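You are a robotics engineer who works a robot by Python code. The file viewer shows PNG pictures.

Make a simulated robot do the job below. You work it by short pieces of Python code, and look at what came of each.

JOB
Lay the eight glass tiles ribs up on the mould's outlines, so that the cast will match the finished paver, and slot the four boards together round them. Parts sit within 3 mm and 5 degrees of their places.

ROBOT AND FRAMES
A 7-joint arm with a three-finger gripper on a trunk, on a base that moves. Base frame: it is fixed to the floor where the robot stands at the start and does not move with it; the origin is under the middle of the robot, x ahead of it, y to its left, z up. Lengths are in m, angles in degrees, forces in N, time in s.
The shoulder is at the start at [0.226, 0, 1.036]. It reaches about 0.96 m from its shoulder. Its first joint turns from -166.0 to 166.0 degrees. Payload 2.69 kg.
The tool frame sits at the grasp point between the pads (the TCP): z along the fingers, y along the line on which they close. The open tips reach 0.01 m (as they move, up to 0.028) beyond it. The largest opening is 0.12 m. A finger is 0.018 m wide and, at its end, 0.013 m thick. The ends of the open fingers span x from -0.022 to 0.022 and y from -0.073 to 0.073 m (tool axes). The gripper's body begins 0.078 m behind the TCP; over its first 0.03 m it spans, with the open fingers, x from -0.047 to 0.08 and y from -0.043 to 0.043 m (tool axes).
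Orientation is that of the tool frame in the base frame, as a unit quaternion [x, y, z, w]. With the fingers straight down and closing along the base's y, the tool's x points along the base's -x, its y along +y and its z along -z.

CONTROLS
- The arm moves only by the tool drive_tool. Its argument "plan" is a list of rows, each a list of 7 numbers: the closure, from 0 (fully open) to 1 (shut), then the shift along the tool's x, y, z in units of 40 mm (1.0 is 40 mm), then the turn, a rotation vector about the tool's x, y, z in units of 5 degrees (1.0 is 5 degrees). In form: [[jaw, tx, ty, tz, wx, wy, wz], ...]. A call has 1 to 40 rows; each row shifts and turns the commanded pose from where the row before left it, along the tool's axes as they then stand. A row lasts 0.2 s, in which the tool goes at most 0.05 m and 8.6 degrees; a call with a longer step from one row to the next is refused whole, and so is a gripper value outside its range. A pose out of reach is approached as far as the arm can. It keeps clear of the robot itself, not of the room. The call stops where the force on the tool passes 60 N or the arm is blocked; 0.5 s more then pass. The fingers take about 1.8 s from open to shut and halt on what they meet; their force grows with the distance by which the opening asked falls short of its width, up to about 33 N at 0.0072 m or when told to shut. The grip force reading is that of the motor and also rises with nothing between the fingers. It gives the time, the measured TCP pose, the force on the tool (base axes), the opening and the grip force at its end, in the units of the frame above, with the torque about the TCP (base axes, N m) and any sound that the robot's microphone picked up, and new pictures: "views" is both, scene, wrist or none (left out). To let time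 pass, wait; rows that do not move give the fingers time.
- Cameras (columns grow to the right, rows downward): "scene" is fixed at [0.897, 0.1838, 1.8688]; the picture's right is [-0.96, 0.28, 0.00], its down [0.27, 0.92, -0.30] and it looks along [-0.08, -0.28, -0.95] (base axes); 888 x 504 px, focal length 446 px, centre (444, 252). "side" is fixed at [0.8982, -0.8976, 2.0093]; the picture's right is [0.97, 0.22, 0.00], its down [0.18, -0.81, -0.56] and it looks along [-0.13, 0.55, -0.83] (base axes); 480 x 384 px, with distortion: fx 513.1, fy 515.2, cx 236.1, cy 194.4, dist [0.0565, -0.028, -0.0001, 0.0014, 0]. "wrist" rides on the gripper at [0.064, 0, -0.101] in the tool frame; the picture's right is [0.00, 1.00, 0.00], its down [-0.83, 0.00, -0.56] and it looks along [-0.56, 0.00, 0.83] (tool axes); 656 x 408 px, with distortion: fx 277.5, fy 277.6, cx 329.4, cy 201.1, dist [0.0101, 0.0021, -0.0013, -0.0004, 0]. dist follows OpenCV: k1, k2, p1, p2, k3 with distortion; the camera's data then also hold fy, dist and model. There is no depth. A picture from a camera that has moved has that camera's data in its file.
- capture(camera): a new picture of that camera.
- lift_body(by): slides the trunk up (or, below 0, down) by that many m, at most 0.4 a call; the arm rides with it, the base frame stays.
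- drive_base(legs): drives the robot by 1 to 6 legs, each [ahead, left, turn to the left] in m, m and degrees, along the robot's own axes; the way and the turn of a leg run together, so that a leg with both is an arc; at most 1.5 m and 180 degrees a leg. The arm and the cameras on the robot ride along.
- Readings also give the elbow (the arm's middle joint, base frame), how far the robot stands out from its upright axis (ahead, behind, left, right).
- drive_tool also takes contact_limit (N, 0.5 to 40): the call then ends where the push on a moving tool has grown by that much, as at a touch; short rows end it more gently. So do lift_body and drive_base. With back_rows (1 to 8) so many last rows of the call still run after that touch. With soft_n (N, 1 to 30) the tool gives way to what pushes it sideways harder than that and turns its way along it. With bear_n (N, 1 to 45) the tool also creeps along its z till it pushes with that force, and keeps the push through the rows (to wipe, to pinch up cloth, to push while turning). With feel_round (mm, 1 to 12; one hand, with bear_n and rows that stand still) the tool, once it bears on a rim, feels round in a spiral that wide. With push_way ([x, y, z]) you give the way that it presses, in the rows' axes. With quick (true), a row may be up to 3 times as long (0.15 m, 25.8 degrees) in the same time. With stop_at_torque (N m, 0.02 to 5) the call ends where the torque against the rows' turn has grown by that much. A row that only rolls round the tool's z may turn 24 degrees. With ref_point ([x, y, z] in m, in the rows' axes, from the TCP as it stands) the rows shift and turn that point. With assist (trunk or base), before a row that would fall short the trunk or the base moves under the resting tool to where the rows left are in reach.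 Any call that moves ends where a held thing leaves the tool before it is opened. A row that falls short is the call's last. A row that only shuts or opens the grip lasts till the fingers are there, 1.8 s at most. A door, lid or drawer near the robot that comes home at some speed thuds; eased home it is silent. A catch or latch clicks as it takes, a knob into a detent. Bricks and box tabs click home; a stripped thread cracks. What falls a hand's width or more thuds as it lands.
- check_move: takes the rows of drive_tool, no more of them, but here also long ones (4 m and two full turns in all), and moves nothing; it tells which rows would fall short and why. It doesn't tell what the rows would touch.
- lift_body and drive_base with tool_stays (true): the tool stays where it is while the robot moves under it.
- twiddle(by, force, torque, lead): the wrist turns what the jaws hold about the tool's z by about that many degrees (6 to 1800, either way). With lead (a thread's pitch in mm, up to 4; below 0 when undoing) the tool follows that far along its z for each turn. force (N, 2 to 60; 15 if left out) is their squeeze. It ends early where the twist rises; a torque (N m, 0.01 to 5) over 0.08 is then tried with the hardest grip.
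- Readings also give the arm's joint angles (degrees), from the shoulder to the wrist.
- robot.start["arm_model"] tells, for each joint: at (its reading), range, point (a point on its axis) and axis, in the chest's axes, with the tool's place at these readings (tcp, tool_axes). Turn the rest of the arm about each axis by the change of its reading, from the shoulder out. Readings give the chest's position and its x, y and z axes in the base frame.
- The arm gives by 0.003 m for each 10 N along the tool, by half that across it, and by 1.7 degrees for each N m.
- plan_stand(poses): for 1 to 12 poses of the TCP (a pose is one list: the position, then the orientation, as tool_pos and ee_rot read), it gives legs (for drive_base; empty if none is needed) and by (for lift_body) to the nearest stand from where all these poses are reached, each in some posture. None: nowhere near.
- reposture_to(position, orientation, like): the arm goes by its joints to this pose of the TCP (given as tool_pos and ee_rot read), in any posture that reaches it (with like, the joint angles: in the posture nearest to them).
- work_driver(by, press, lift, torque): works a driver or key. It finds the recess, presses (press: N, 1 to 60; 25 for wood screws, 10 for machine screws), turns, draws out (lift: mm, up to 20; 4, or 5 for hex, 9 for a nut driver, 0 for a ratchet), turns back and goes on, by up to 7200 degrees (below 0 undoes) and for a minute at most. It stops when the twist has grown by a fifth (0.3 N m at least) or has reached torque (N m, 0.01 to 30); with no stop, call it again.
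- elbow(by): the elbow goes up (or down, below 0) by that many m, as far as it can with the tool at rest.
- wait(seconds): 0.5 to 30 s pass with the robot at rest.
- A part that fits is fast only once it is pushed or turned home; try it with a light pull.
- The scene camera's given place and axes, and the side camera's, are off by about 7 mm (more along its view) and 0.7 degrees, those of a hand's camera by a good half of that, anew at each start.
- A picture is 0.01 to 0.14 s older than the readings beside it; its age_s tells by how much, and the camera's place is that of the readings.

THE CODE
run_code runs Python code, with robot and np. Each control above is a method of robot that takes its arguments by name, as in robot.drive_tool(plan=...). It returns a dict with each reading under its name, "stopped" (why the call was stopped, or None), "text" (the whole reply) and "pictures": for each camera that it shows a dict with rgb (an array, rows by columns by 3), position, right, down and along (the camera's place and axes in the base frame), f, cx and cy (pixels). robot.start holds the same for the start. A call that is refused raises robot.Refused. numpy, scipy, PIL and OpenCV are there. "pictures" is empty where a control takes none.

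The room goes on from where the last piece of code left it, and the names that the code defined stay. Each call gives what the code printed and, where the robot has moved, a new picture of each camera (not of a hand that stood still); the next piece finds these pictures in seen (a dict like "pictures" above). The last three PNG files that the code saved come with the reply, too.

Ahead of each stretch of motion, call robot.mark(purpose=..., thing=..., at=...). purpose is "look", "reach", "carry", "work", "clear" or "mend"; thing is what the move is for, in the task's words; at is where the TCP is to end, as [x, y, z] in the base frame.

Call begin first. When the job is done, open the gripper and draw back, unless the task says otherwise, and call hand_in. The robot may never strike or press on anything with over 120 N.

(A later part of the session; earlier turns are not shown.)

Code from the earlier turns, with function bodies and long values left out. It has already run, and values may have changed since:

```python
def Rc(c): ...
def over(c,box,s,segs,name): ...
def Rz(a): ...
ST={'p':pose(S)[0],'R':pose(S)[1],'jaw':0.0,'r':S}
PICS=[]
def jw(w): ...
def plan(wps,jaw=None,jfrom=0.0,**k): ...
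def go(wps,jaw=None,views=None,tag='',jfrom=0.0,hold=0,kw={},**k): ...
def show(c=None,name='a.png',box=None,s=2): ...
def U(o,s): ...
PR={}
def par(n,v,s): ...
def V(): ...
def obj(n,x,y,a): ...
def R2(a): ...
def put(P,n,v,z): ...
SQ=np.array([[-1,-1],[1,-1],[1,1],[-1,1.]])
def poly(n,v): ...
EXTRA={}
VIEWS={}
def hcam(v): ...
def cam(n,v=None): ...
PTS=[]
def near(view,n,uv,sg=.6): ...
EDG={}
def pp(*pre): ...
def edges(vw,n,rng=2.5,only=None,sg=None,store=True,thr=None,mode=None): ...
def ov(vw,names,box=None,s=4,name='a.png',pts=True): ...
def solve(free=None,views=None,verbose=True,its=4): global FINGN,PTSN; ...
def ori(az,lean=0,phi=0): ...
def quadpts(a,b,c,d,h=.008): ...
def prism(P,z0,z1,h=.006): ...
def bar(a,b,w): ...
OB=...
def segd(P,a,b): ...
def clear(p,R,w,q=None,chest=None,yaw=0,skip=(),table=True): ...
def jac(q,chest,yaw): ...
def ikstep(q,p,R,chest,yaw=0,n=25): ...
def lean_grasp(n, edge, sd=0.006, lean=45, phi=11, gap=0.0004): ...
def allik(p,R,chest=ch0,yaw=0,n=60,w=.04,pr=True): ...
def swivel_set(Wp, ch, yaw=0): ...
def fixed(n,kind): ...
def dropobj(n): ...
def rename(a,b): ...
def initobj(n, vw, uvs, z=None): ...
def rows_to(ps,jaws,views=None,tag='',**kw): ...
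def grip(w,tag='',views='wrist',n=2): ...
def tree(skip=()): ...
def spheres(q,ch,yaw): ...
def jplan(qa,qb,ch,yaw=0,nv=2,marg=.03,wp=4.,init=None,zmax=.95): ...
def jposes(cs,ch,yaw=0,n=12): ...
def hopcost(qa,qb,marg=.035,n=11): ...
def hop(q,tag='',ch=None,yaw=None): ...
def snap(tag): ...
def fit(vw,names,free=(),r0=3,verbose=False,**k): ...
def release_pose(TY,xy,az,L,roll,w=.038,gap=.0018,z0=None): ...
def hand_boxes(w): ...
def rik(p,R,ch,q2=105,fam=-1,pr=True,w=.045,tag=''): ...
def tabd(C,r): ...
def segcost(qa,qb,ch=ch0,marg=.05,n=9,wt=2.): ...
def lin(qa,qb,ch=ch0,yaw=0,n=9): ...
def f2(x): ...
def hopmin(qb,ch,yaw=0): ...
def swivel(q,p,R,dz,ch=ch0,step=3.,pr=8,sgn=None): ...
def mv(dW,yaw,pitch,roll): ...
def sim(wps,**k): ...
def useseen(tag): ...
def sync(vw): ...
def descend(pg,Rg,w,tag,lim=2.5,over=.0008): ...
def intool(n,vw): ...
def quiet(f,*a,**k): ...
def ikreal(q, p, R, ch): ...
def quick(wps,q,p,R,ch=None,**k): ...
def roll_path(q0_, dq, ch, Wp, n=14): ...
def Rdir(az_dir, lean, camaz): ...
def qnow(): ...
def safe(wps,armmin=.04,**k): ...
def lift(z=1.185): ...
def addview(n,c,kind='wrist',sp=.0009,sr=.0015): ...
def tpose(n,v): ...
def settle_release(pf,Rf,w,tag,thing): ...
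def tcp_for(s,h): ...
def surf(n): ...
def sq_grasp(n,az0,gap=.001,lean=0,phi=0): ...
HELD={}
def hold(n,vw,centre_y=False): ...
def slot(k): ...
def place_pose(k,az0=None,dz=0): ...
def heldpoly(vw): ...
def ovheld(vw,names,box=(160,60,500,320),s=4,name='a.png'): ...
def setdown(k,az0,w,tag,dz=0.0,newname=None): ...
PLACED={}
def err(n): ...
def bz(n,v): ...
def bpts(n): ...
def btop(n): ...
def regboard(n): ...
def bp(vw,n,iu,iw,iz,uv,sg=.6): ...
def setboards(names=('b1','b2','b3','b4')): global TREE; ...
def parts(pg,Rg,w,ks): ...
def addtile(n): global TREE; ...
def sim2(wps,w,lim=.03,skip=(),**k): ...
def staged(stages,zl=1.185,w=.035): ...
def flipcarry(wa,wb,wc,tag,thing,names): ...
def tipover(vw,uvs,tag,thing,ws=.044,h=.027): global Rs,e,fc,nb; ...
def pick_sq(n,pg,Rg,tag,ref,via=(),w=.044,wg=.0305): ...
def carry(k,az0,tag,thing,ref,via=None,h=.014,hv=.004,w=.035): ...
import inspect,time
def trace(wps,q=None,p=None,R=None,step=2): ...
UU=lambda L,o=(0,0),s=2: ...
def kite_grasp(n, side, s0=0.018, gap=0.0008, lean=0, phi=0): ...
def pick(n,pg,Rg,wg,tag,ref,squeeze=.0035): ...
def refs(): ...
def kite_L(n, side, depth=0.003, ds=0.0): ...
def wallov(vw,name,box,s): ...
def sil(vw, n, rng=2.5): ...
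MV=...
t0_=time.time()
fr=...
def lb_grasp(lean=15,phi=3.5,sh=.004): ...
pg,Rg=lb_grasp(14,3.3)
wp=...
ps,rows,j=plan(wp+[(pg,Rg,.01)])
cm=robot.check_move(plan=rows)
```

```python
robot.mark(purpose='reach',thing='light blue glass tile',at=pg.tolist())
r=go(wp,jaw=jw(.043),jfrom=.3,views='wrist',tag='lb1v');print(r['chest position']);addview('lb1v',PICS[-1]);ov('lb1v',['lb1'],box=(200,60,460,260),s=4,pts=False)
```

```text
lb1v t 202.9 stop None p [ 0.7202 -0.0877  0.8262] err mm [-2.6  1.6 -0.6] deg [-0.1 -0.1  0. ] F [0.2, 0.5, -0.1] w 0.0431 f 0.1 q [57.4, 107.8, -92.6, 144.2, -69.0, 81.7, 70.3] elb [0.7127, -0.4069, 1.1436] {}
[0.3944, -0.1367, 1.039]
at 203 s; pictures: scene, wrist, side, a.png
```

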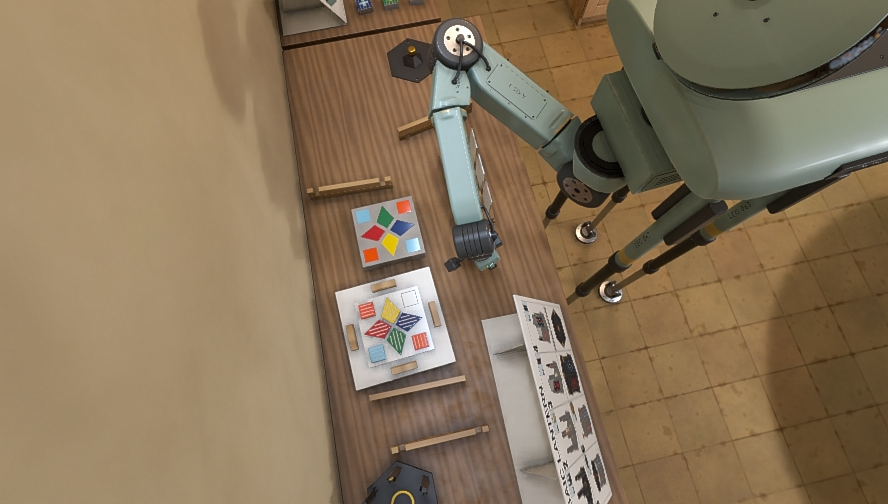

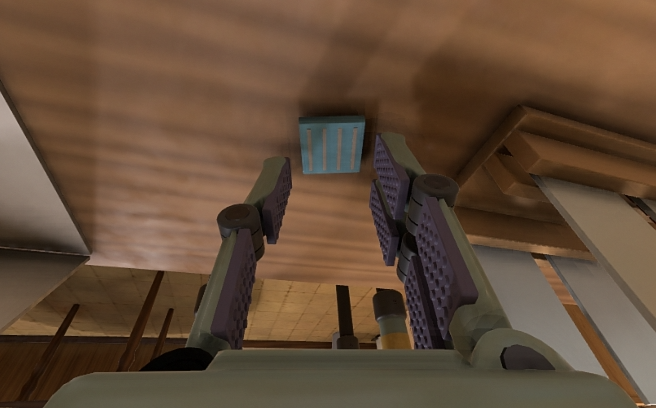

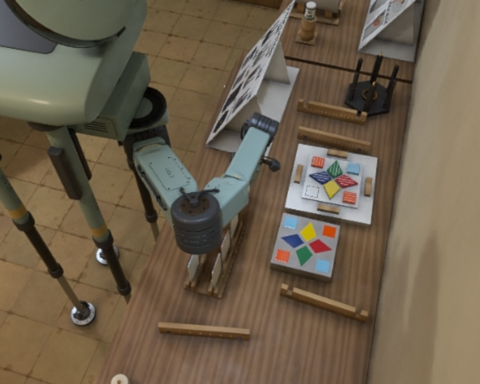

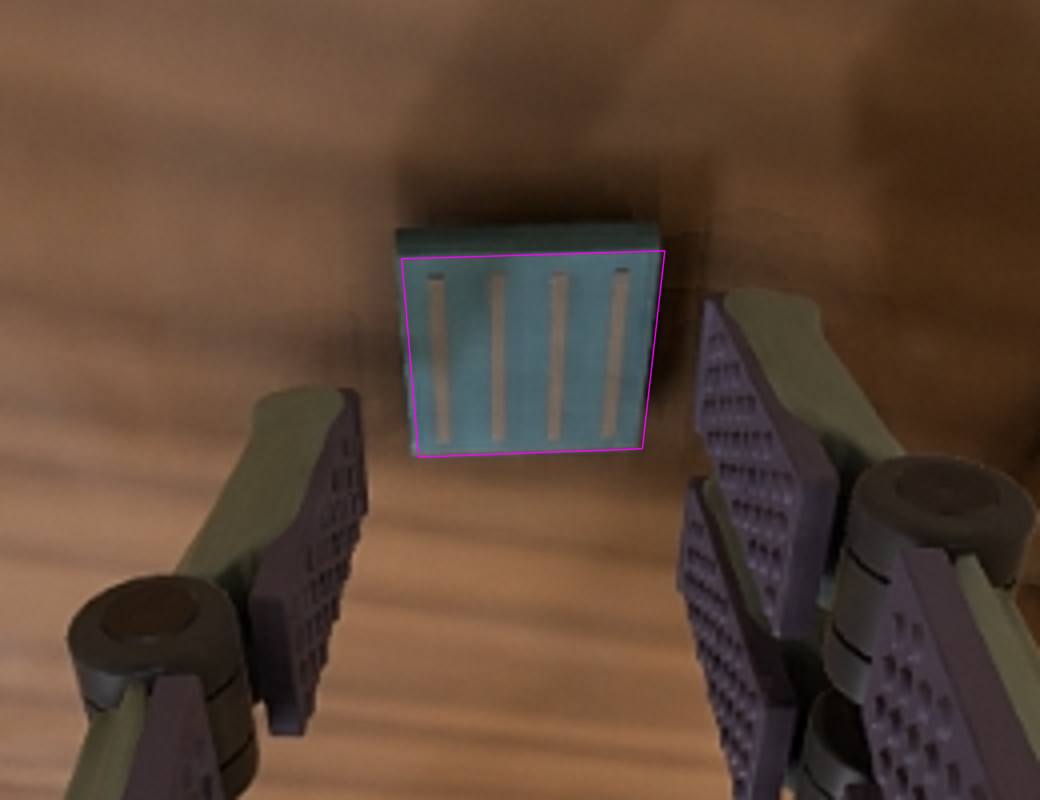

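```python
PR['lb1v_tz'][2]=.0003;PR['lb1v_tz'][1]=.0003
fit('lb1v',['lb1'],['lb1'],r0=3);pp('lb1','lb1v');sync('lb1v');pg,Rg=lb_grasp(14,3.3);print(ST['p']-pg)
r=descend(pg-[0,0,.0008],Rg,.043,'lb1a',lim=2,over=.0015);zt_=r['tool_pos'][2];print('touch',r['stopped'],zt_,pg[2]-.0008)
if r['stopped']:
    r=rows_to([(ST['p']+[0,0,.0009],Rg)]*3,[jw(.0303)]*3,'wrist','lb1g');addview('lb1g',PICS[-1]);ov('lb1g',['lb1'],box=(240,90,420,230),s=6,pts=False)
```

```text
lb1v {'lb1': 56} pose-cmd mm [-1.2  0.5  0.1]
lb1_x=0.7206(0.0001)  lb1_y=-0.0913(0.0001)  lb1_a=12.5840(0.2094)
lb1v_tx=-0.0000(0.0002)  lb1v_rx=0.0004(0.0015)  lb1v_ty=-0.0006(0.0001)  lb1v_ry=-0.0007(0.0015)  lb1v_tz=-0.0003(0.0002)  lb1v_rz=0.0004(0.0015)
[-0.0014  0.0003  0.0121]
lb1a t 204.9 stop stopped in row 6: the force on the tool changed by as much as was asked; the commanded pose now lies on the row's line, as far along as the tool got p [ 0.7222 -0.089   0.8131] err mm [-0.8  0.2  0.6] deg [-0.4  0.2 -0.2] F [0.3, 0.0, 0.8] w 0.0431 f 0.0 q [56.3, 107.2, -95.5, 143.9, -71.3, 80.7, 71.2] elb [0.7137, -0.3992, 1.1432] {}
touch stopped in row 6: the force on the tool changed by as much as was asked; the commanded pose now lies on the row's line, as far along as the tool got 0.8131 0.8139778028756889
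lb1g t 206.2 stop None p [ 0.7227 -0.0904  0.8143] err mm [-0.3 -1.2  0.3] deg [-0.2 -0.  -0.2] F [0.1, -0.2, 0.0] w 0.0339 f 12.6 q [56.7, 107.3, -95.0, 143.8, -70.9, 80.8, 70.8] elb [0.7113, -0.4042, 1.1402] {}
at 206 s; pictures: scene, wrist, side, a.png
```

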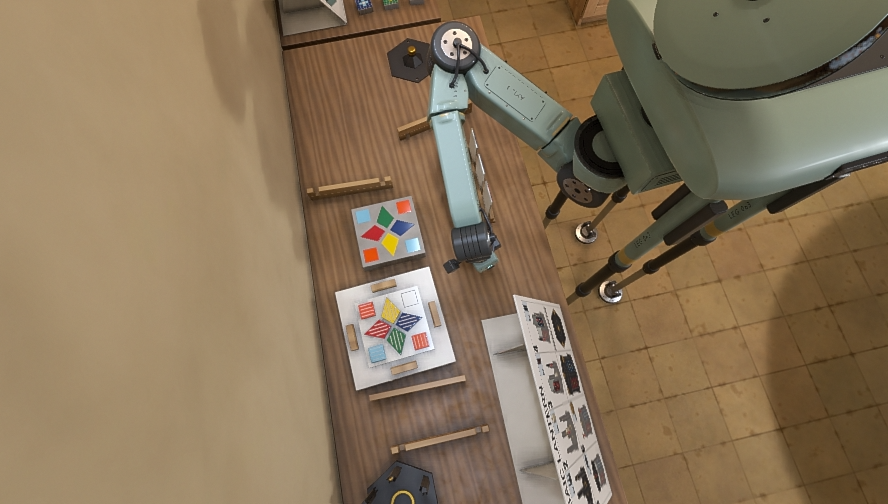

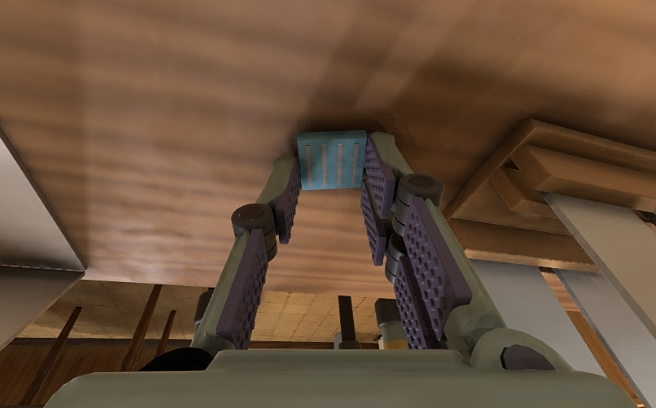

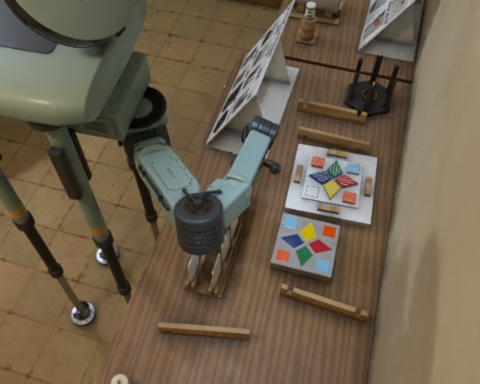

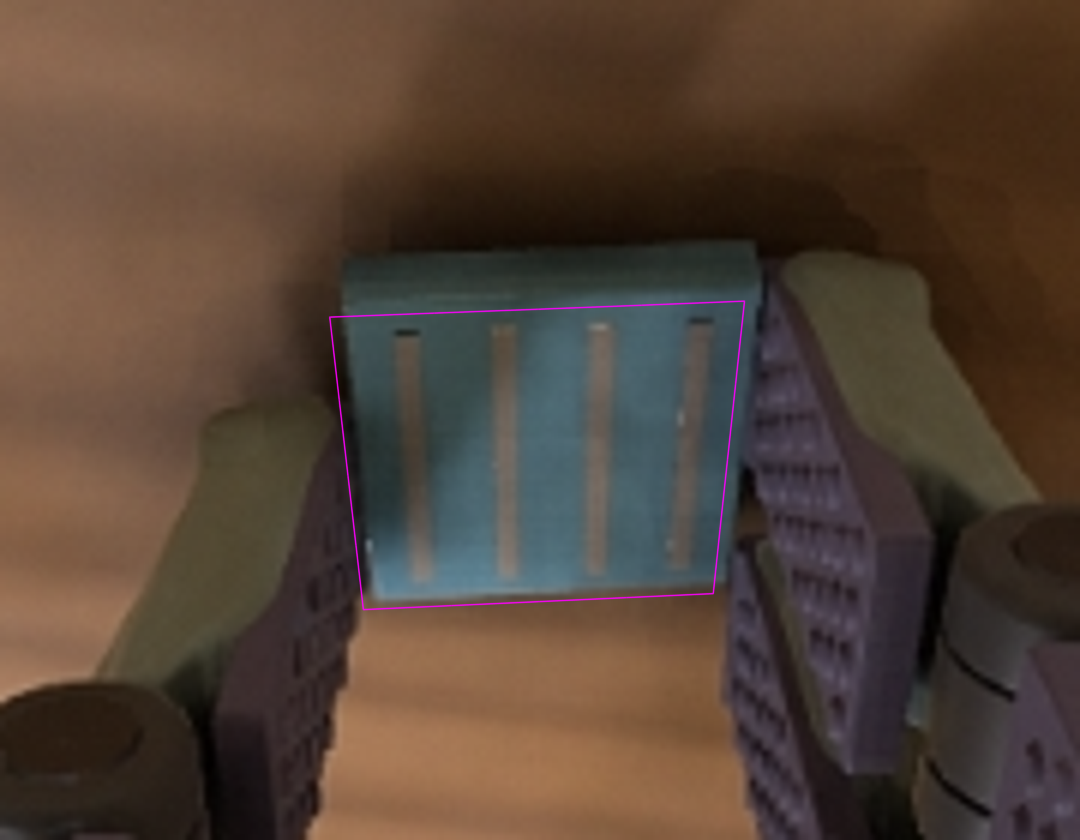

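```python
rename('lb1','lb1.old');obj('lb1',*[V()['lb1.old_'+s] for s in'xya']);PR['lb1g_tz'][1:]=[.0005,.0002]
near('lb1g','lb1',UU([(343,308),(762,293),(729,584),(375,600)],(240,90),6),sg=.4);solve(['lb1g','lb1'],verbose=False);hold('lb1','lb1g');ov('lb1g',['lb1'],box=(240,90,420,230),s=6,name='b.png')
HELD['n']='lb1';pp_,Rp=place_pose('ms2',0);parts(pp_,Rp,.039,['Tyel.m','Tblue.m','cleat']);print(pp_)
via=[(ST['p']+[.001,0,.014],ST['R'],.01),(ST['p']+[.03,.008,.05],ST['R'],.03),(pp_+[-.04,-.01,.032],Rz(3)@Rp)]
r=carry('ms2',0,'lb1c','light blue glass tile',['ms2'],via=via,h=.018,hv=.007,w=.034)
```

```text
held at [ 5.2 -0.4 34.8] yaw in hand 1.0
    Tyel.m [22, 35, 47, 30, 38, 49, 95, 103, 99]
    Tblue.m [4, 31, 45, 49, 56, 64, 95, 103, 110]
    cleat [29, 53, 66, 7, 34, 48, 102, 110, 102]
[ 0.929  -0.0385  0.84  ]
n 12 err 0.0000 q [ 38. 106. -97. 102. -65.  89.  62.] min elb z 1.131 {'mould': (0.011, 11), 'Tblue.m': (0.008, 11)}
lb1c t 208.9 stop None p [ 0.9304 -0.0391  0.8465] err mm [ 1.4 -0.6 -0.5] deg [ 0.   0.1 -0.3] F [-0.1, -0.4, -0.8] w 0.0339 f 12.4 q [38.2, 106.2, -97.9, 102.4, -64.6, 88.7, 61.6] elb [0.7881, -0.3249, 1.136] {}
lb1c {'ms2': 19} pose-cmd mm [ 2.3 -1.5  0.6]
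hover mm [ 2.3 -1.5  7.6] deg [ 0.04  0.12 -0.05]
at 209 s; pictures: scene, wrist, side, b.png, a.png
```

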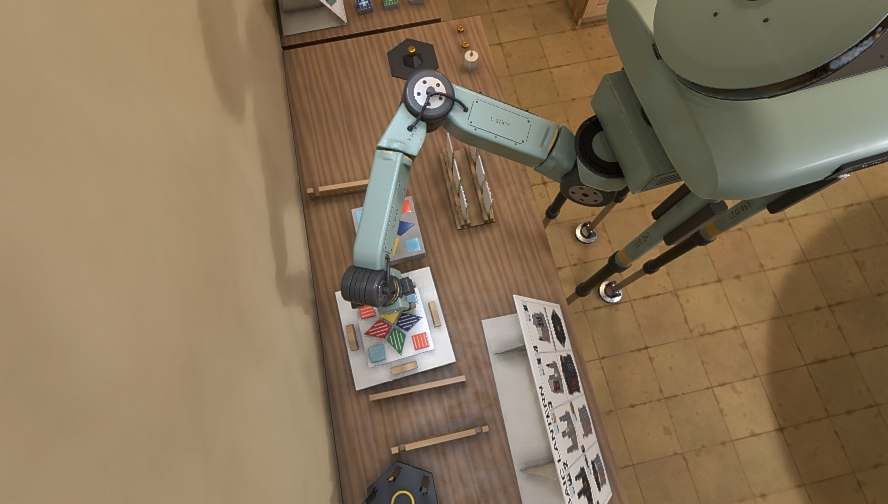

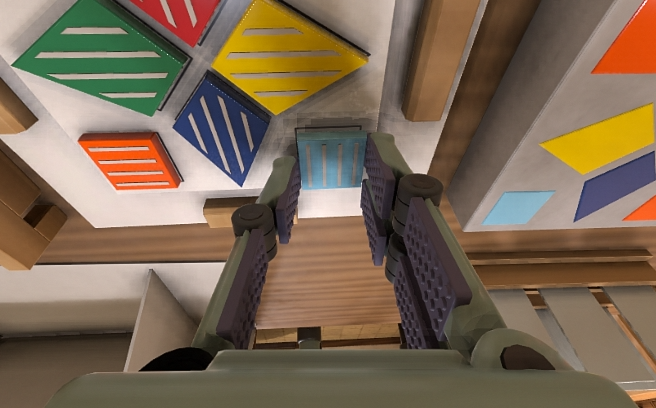

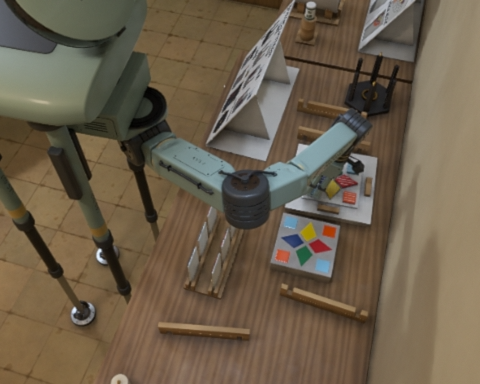

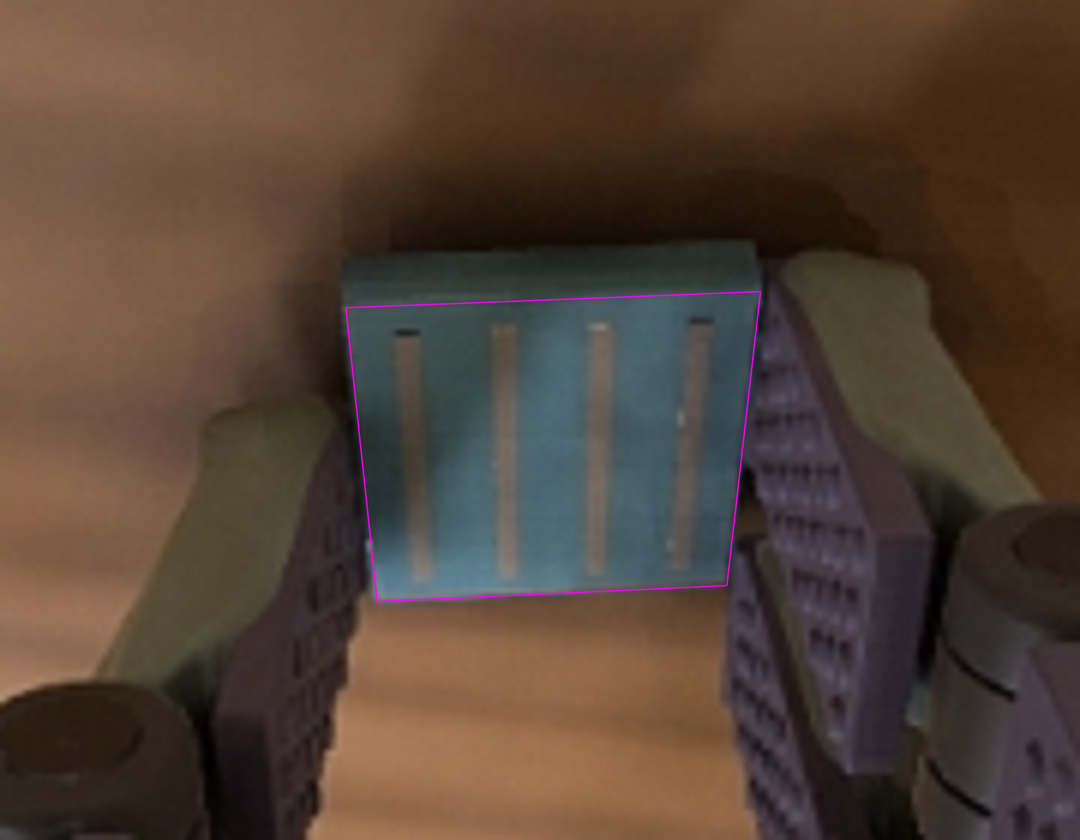

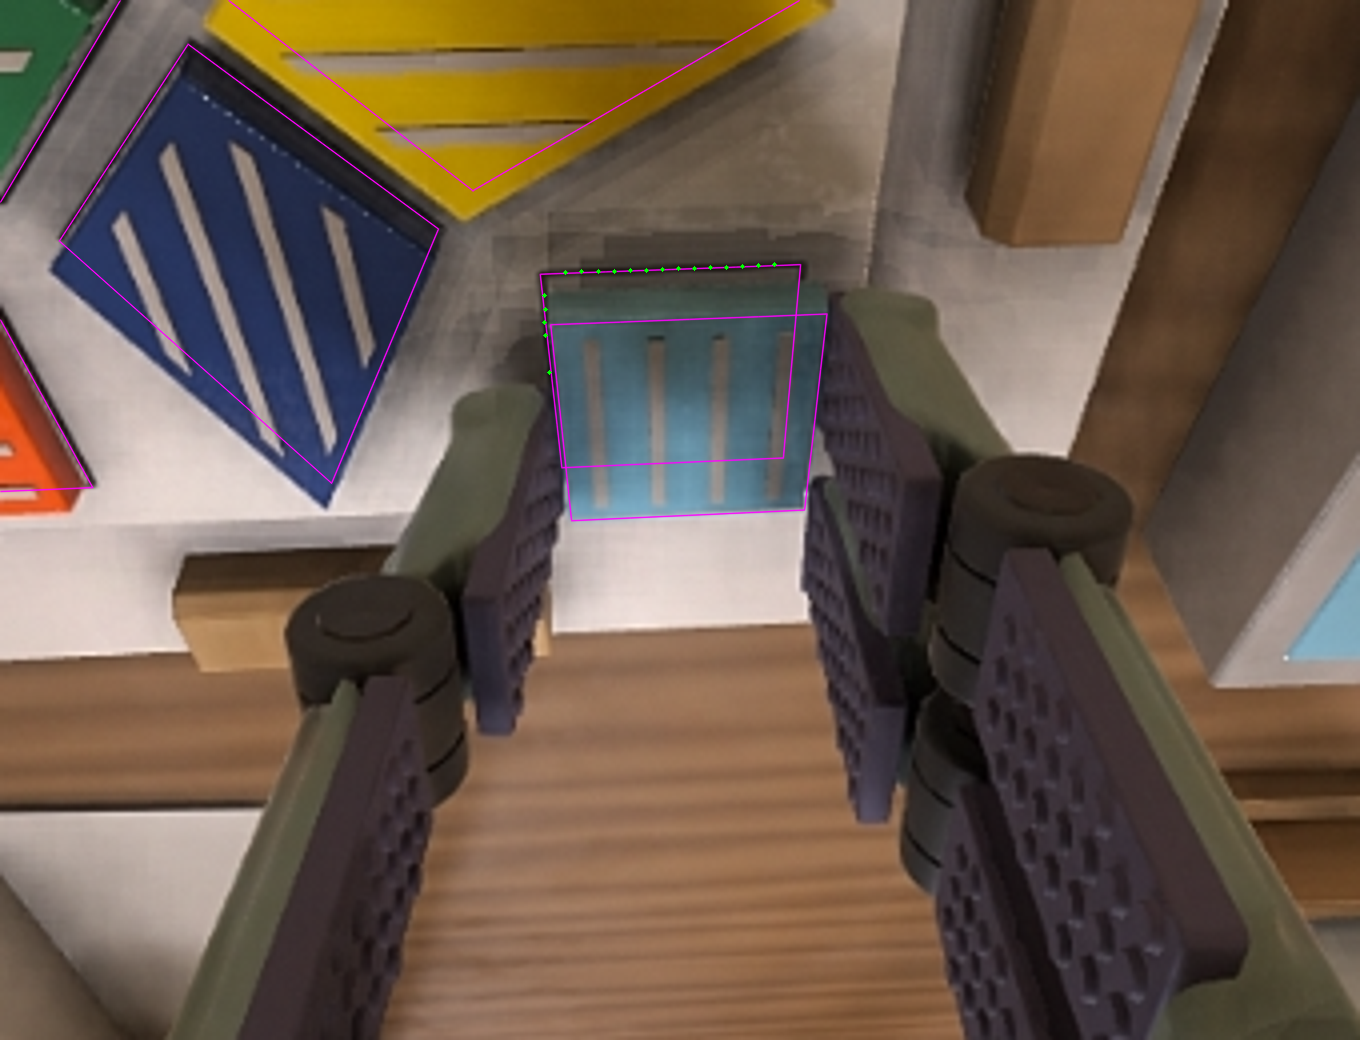

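```python
def fitm(vw,lines=(),tiles=None,free=()):
    tiles=list(PLACED) if tiles is None else tiles
    for rng in(3,1.5):
        n=[edges(vw,a,rng) for a in lines]+[sil(vw,a,rng) for a in tiles];solve([vw]+list(free),views=None if free else[vw],verbose=False)
    print(vw,dict(zip(list(lines)+tiles,n)),'pose-cmd mm',((tpose(vw,V())[0]-VIEWS[vw]['cp'])*1e3).round(1))
fitm('lb1c',['ms2'],['green.m','blue.m','yel.m','red.m']);d=tpose('lb1c',V())[0]-pp_;print(d*1e3)
ov('lb1c',list(PLACED)+['ms2'],box=(0,0,420,230),s=3,name='b.png')
if abs(d[0]-.0023)<.001 and abs(d[1]+.0015)<.001 and abs(d[2]-.0076)<.0012:
    sync('lb1c');r=setdown('ms2',0,.039,'lb1d',dz=0,newname='lb1.m')
    fitm('lb1d',[],['green.m','blue.m','yel.m','red.m']);fitm('lb1d',[],['lb1.m','or1.m'],['lb1.m','or1.m']);err('lb1.m');err('or1.m');ov('lb1d',list(PLACED)+['ms2'],box=(0,0,420,230),s=3)
```

```text
lb1c {'ms2': 19, 'green.m': 30, 'blue.m': 30, 'yel.m': 38, 'red.m': 11} pose-cmd mm [ 2.3 -1.3  0.1]
[ 2.3113 -1.295   7.1168]
lb1da t 209.8 stop None p [ 0.9261 -0.0379  0.8395] err mm [-2.9  0.6 -0.5] deg [ 0.1  0.2 -0.2] F [-0.5, 0.6, -1.0] w 0.0339 f 12.7 q [38.0, 105.7, -98.5, 103.0, -65.1, 88.0, 62.2] elb [0.7889, -0.3198, 1.1325] {}
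lb1d t 210.4 stop None p [ 0.9262 -0.0378  0.8395] err mm [-2.8  0.7 -0.5] deg [ 0.1  0.1 -0.2] F [0.2, 0.4, 1.1] w 0.0391 f 0.6 q [38.0, 105.7, -98.5, 103.0, -65.2, 88.0, 62.2] elb [0.7889, -0.3198, 1.1325] {}
lb1d {'green.m': 29, 'blue.m': 28, 'yel.m': 38, 'red.m': 11} pose-cmd mm [-0.3  1.  -0.7]
lb1d {'lb1.m': 29, 'or1.m': 40} pose-cmd mm [-0.4  1.  -0.8]
lb1.m off mm [0.5 1.1] deg 0.0 sd 0.2 0.1
or1.m off mm [ 1.7 -0.2] deg -0.7 sd 0.1 0.1
at 210 s; pictures: scene, wrist, side, b.png, a.png
```

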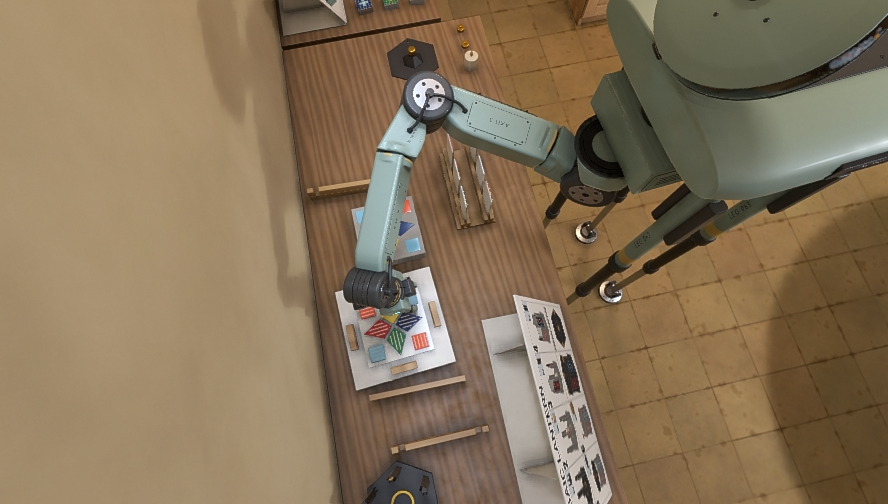

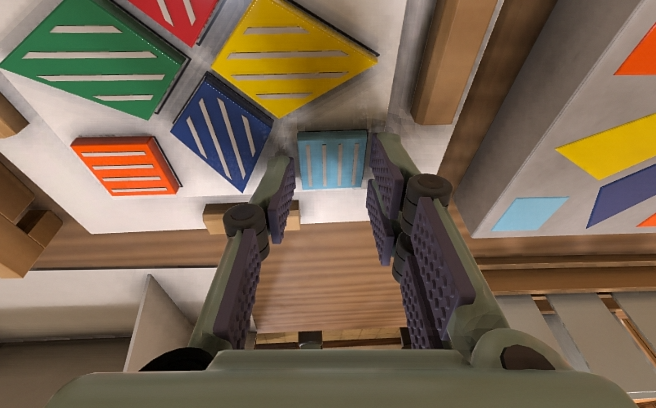

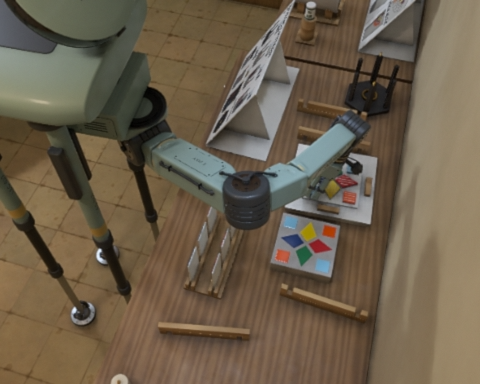

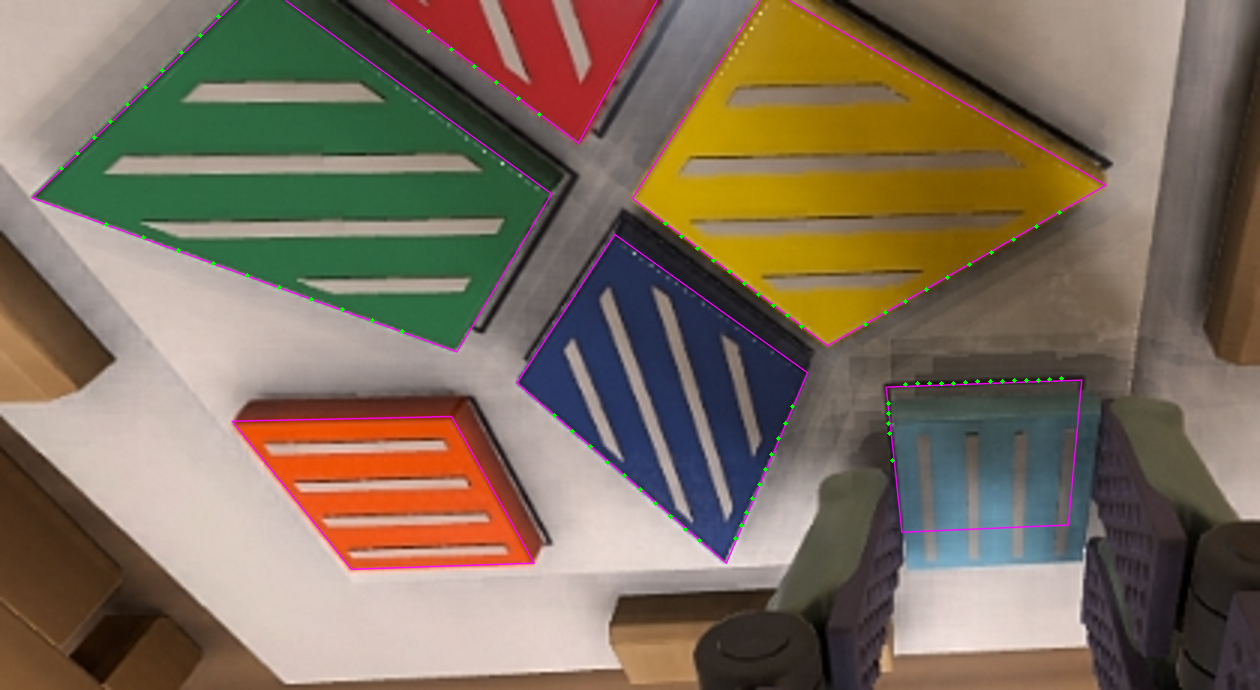

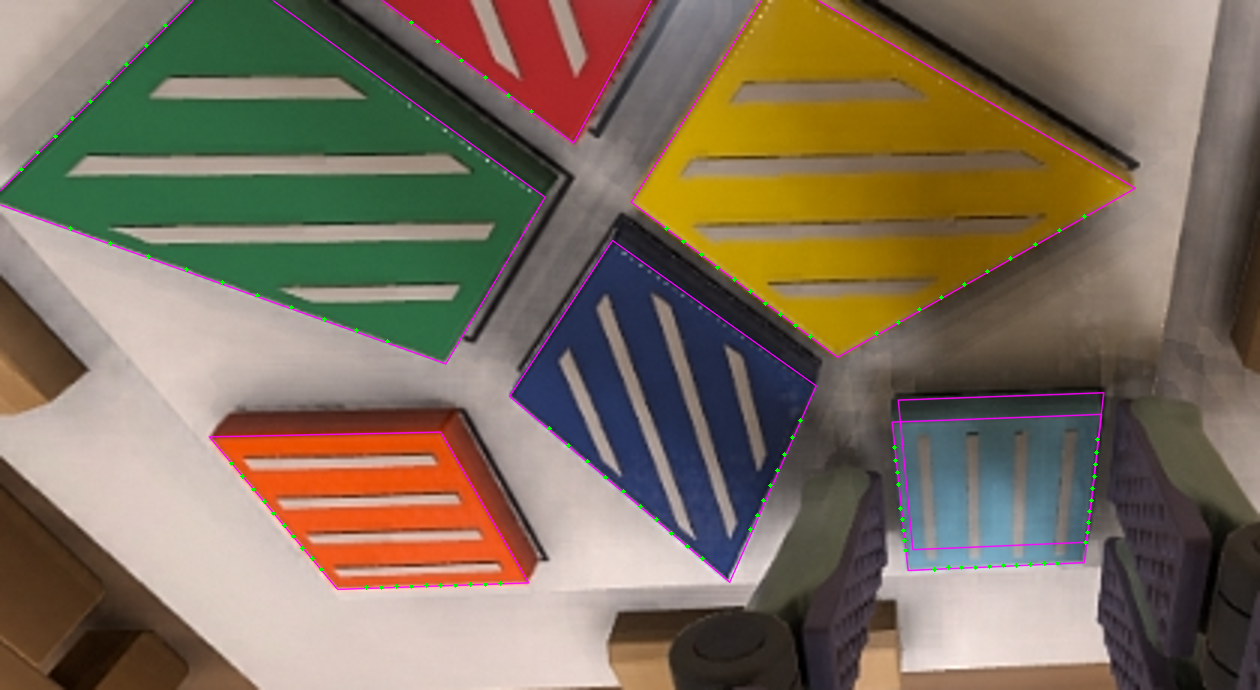

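```python
addtile('lb1.m');TREE=tree();sync('lb1d')
pp('m','bd','zt','b1','b2','b3','b4')
print(OB['cleat'].min(0),OB['cleat'].max(0),[k for k in EXTRA])
print([(a[0],a[1],a[2]) for a in PTS if a[1] in('pad','base') or a[1][0]=='b' and a[1][1] in '1234'])
print([k for k in EDG if k[1] in('pad','base','b1','b2','b3','b4')])
```

```text
m_b=0.1177(0.0004)  m_p=0.0772(0.0003)  m_hb=0.0176(0.0010)  m_hp=0.0246(0.0004)  m_k=0.0054(0.0000)  m_s=0.0521(0.0000)  m_e=0.0003(0.0000)  m_x=0.9779(0.0007)  m_y=0.0117(0.0004)  m_a=-0.2516(0.0655)
bd_l=0.1078(0.0002)  bd_t=0.0060(0.0003)  bd_h=0.0445(0.0003)  bd_no=0.0910(0.0003)  bd_ni=0.0776(0.0003)  bd_nz=0.0216(0.0004)  bd_nu=0.0214(0.0003)
zt=0.7806(0.0003)
b1_x=0.7313(0.0008)  b1_y=-0.4986(0.0008)  b1_a=8.4122(0.4355)
b2_x=0.9976(0.0008)  b2_y=-0.3643(0.0009)  b2_a=-6.2789(0.4739)
b3_x=0.9596(0.0001)  b3_y=0.1627(0.0004)  b3_a=-4.6916(0.1323)
b4_x=0.9403(0.0002)  b4_y=0.2784(0.0005)  b4_a=-3.9632(0.2180)
[ 0.8697 -0.0964  0.7975] [1.086  0.1199 0.8105] ['held', 'b1P', 'b1', 'b2P', 'b2', 'b3P', 'b3', 'b4P', 'b4', 'lb2.mB', 'or2.mB', 'green.mB', 'blue.mB', 'yel.mB', 'red.mB', 'or1.mB', 'lb1.mB']
[('sc', 'base', 0), ('sc', 'base', 1), ('sc', 'base', 2), ('sc', 'base', 3), ('sd', 'base', 0), ('sd', 'base', 1), ('sd', 'base', 2), ('sd', 'base', 3), ('sc', 'pad', 0), ('sc', 'pad', 1), ('sc', 'pad', 2), ('sc', 'pad', 3), ('sd', 'pad', 0), ('sd', 'pad', 1), ('sd', 'pad', 2), ('sd', 'pad', 3), ('w0', 'base', 0), ('w0', 'base', 1), ('w0', 'pad', 0), ('w0', 'pad', 1), ('y1', 'base', 0), ('y1', 'base', 3), ('y1', 'pad', 0), ('y1', 'pad', 3), ('l7', 'b3P', 2), ('l7', 'b3P', 8), ('l7', 'b3P', 1), ('l7', 'b3P', 10), ('l7', 'b3P', 19), ('l7', 'b3P', 53), ('l7', 'b3P', 47), ('l7', 'b3P', 46), ('l7', 'b3P', 37), ('l7', 'b3P', 28), ('l0', 'b3P', 8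), ('l0', 'b3P', 2), ('l0', 'b3P', 53), ('l0', 'b3P', 47), ('l0', 'b3P', 28), ('l0', 'b3P', 37), ('l0', 'b3P', 10), ('l0', 'b3P', 19), ('l7', 'b4P', 1), ('l7', 'b4P', 10), ('l7', 'b4P', 19), ('l7', 'b4P', 0), ('l7', 'b4P', 28), ('l7', 'b4P', 37), ('l7', 'b4P', 46), ('l7', 'b4P', 45), ('l0', 'b4P', 0), ('l0', 'b4P', 1), ('l0', 'b4P', 45), ('l0', 'b4P', 46), ('l0', 'b4P', 28), ('l0', 'b4P', 37), ('l0', 'b4P', 19), ('l0', 'b4P', 10), ('sc', 'b1P', 5), ('sd', 'b1P', 5), ('sc', 'b1P', 50), ('sd', 'b1P', 50), ('sc', 'b2P', 5), ('sd', 'b2P', 5), ('sc', 'b2P', 50), ('sd', 'b2P', 50), ('sc', 'b3P', 5), ('sd', 'b3P', 5), ('sc', 'b3P', 50), ('sd', 'b3P', 50), ('sc', 'b4P', 5), ('sd', 'b4P', 5), ('sc', 'b4P', 50), ('sd', 'b4P', 50)]
[('o1', 'b4'), ('o3', 'b4')]
at 210 s; pictures: none, as the robot has not moved
```

```python
for k,x,s in[('c_i',.0912,.003),('c_o',.1075,.003),('c_l',.032,.003),('c_h',.012,.003),('c_w',.003,.002),('c_d',.004,.003)]: par(k,x,s)
def cleatP(i):
    # profile points: inner foot, chamfer foot, chamfer top, outer top, outer foot; at both ends
    def f(v):
        pr=[(v['c_i'],0),(v['c_i'],v['c_h']-v['c_d']),(v['c_i']+v['c_w'],v['c_h']),(v['c_o'],v['c_h']),(v['c_o'],0)]
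        o=np.array([[r,e*v['c_l'],z] for e in(-1,1) for r,z in pr]);P=put(o[:,:2]@R2(90*i).T,'m',v,0);P[:,2]=o[:,2]+v['zt']+v['m_hb'];return P
    return f
for i in range(4): EXTRA['cl%d'%i]=cleatP(i)
EXTRA['padB']=lambda v:put(SQ*v['m_p'],'m',v,v['zt']+v['m_hb'])
def ovm(vw,box,s,name,extra=(),col=(255,0,255),lines=True):
    c=cam(vw);v=V();sg=[]
    def add(P):
        P=np.vstack([np.linspace(P[i],P[i+1],12) for i in range(len(P)-1)]);ok=((P-c['position'])@Rc(c));ok=(ok[:,2]>.03)&(np.abs(ok[:,0]/ok[:,2])<1.5)&(np.abs(ok[:,1]/ok[:,2])<1.)
        for run in np.split(np.arange(len(P)),np.where(np.diff(ok.astype(int)))[0]+1):
            if ok[run[0]] and len(run)>1: sg.append((P[run],col))
    if lines:
      for n in('pad','padB','base'): P=poly(n,v);add(np.r_[P,P[:1]])
      for i in range(4):
        P=poly('cl%d'%i,v);add(P[:5]);add(P[5:])
        for k in range(5): add(P[[k,k+5]])
    for P in extra: add(P)
    over(c,box,s,sg,name)
ovm('or1d',(40,0,500,180),3,'a.png');show(VIEWS['or1d'],'b.png',(100,30,400,150),5);show(VIEWS['lb1c'],'c.png',(340,0,500,150),8)
```

```text
at 210 s; pictures: a.png, b.png, c.png
```

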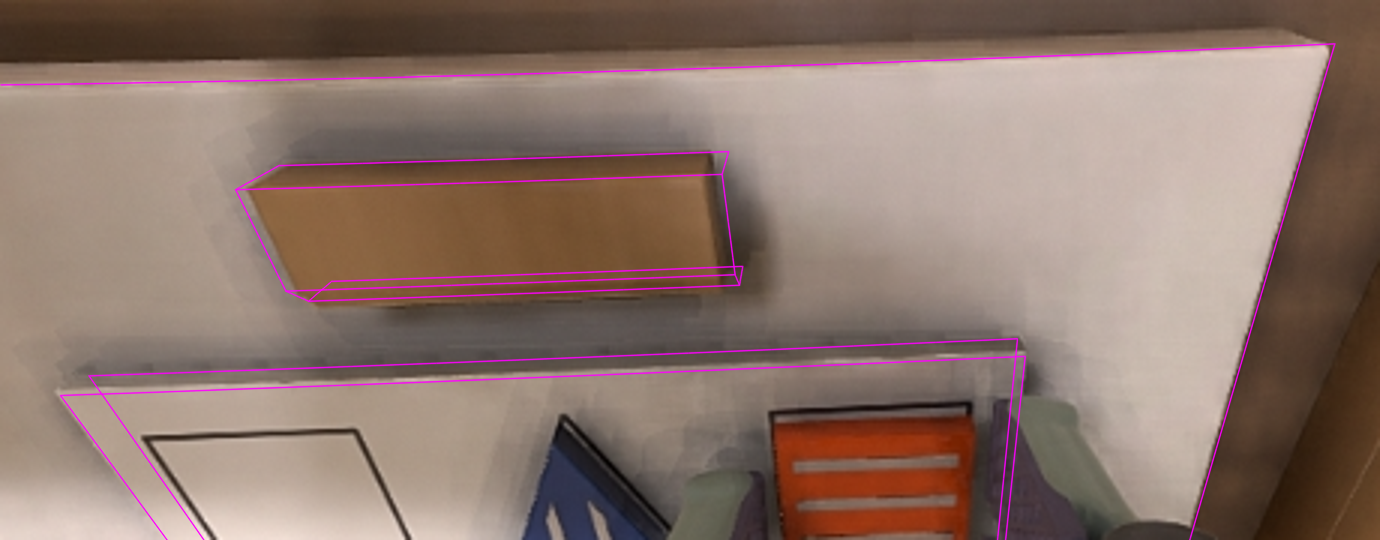

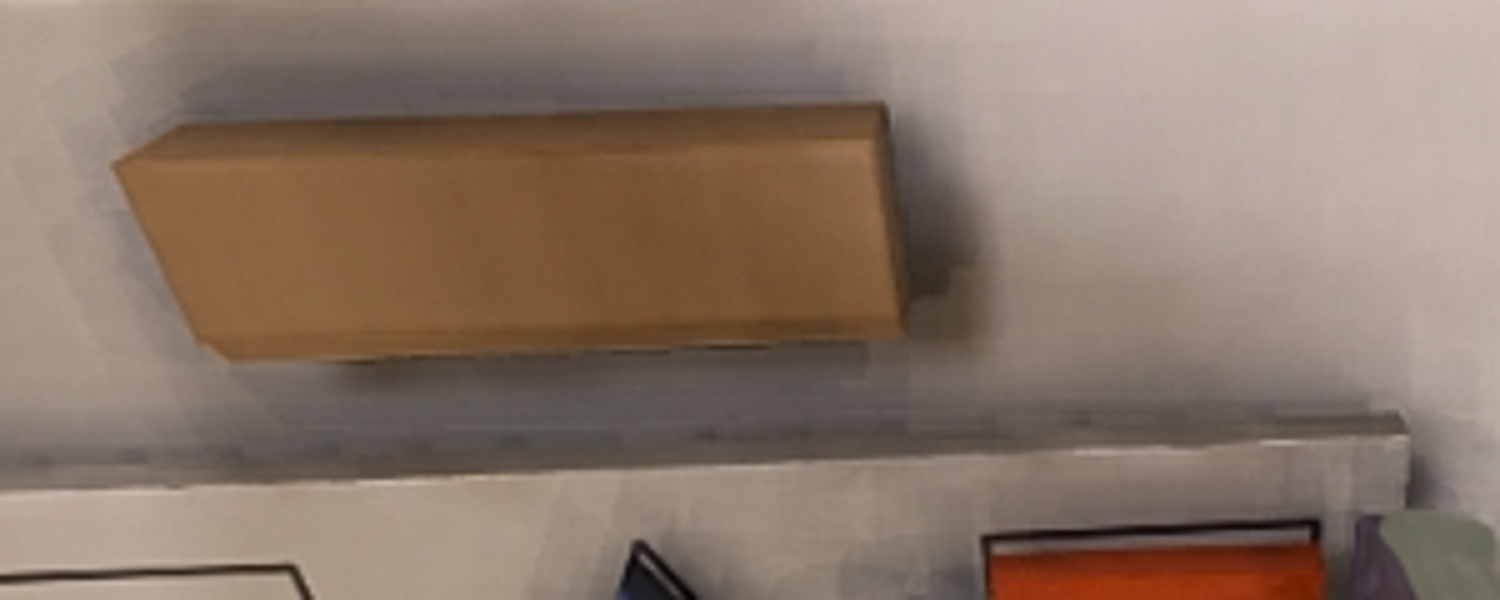

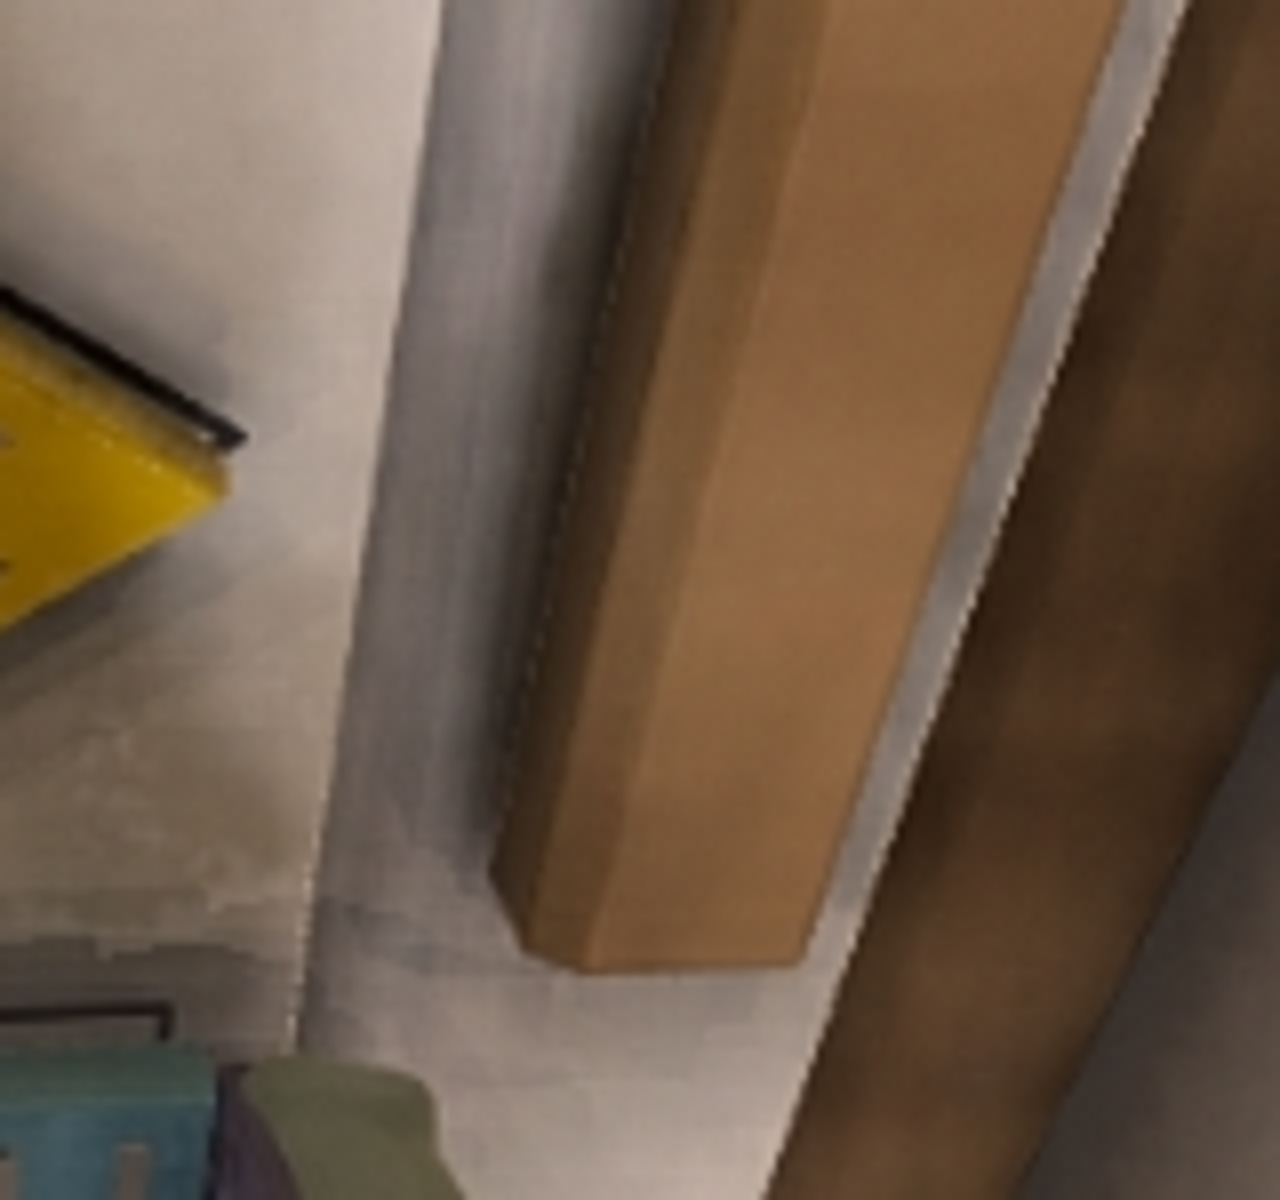

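```python
def addp(vw,n,d,o,s,sg=.5):
    for i,u in d.items(): PTS.append((vw,n,i,np.array(U(o,s)(*u),float),sg))
addp('or1d','cl2',{4:(885,102),3:(875,140),2:(900,318),1:(903,338),9:(182,127),8:(113,165),7:(200,342),6:(230,361)},(100,30),5)
addp('lb1c','cl3',{0:(490,875),1:(527,950),2:(587,974),3:(801,965)},(340,0),8)
near('or1d','pad',UU([(1409,433)],(100,30),5),.4);near('or1d','padB',UU([(1398,412)],(100,30),5),.5);near('or1d','pad',UU([(57,391)],(40,0),3),.5)
near('or1d','base',UU([(1331,47)],(40,0),3),.6)
GEO=['c','m_p','m_hb','m_b'];solve(GEO,views=['or1d','lb1c']);pp(*GEO)
ovm('g5',(90,90,600,330),3,'a.png');ovm('ye4',(40,0,640,330),2,'b.png');ovm('re1',(0,120,300,380),5,'c.png')
```

```text
rms 0.65 med 0.32 354
c_i=0.0911(0.0001)  c_o=0.1078(0.0001)  c_l=0.0297(0.0001)  c_h=0.0123(0.0003)  c_w=0.0027(0.0002)  c_d=0.0028(0.0003)
m_p=0.0775(0.0001)
m_hb=0.0183(0.0003)
m_b=0.1173(0.0002)
at 210 s; pictures: a.png, b.png, c.png
```

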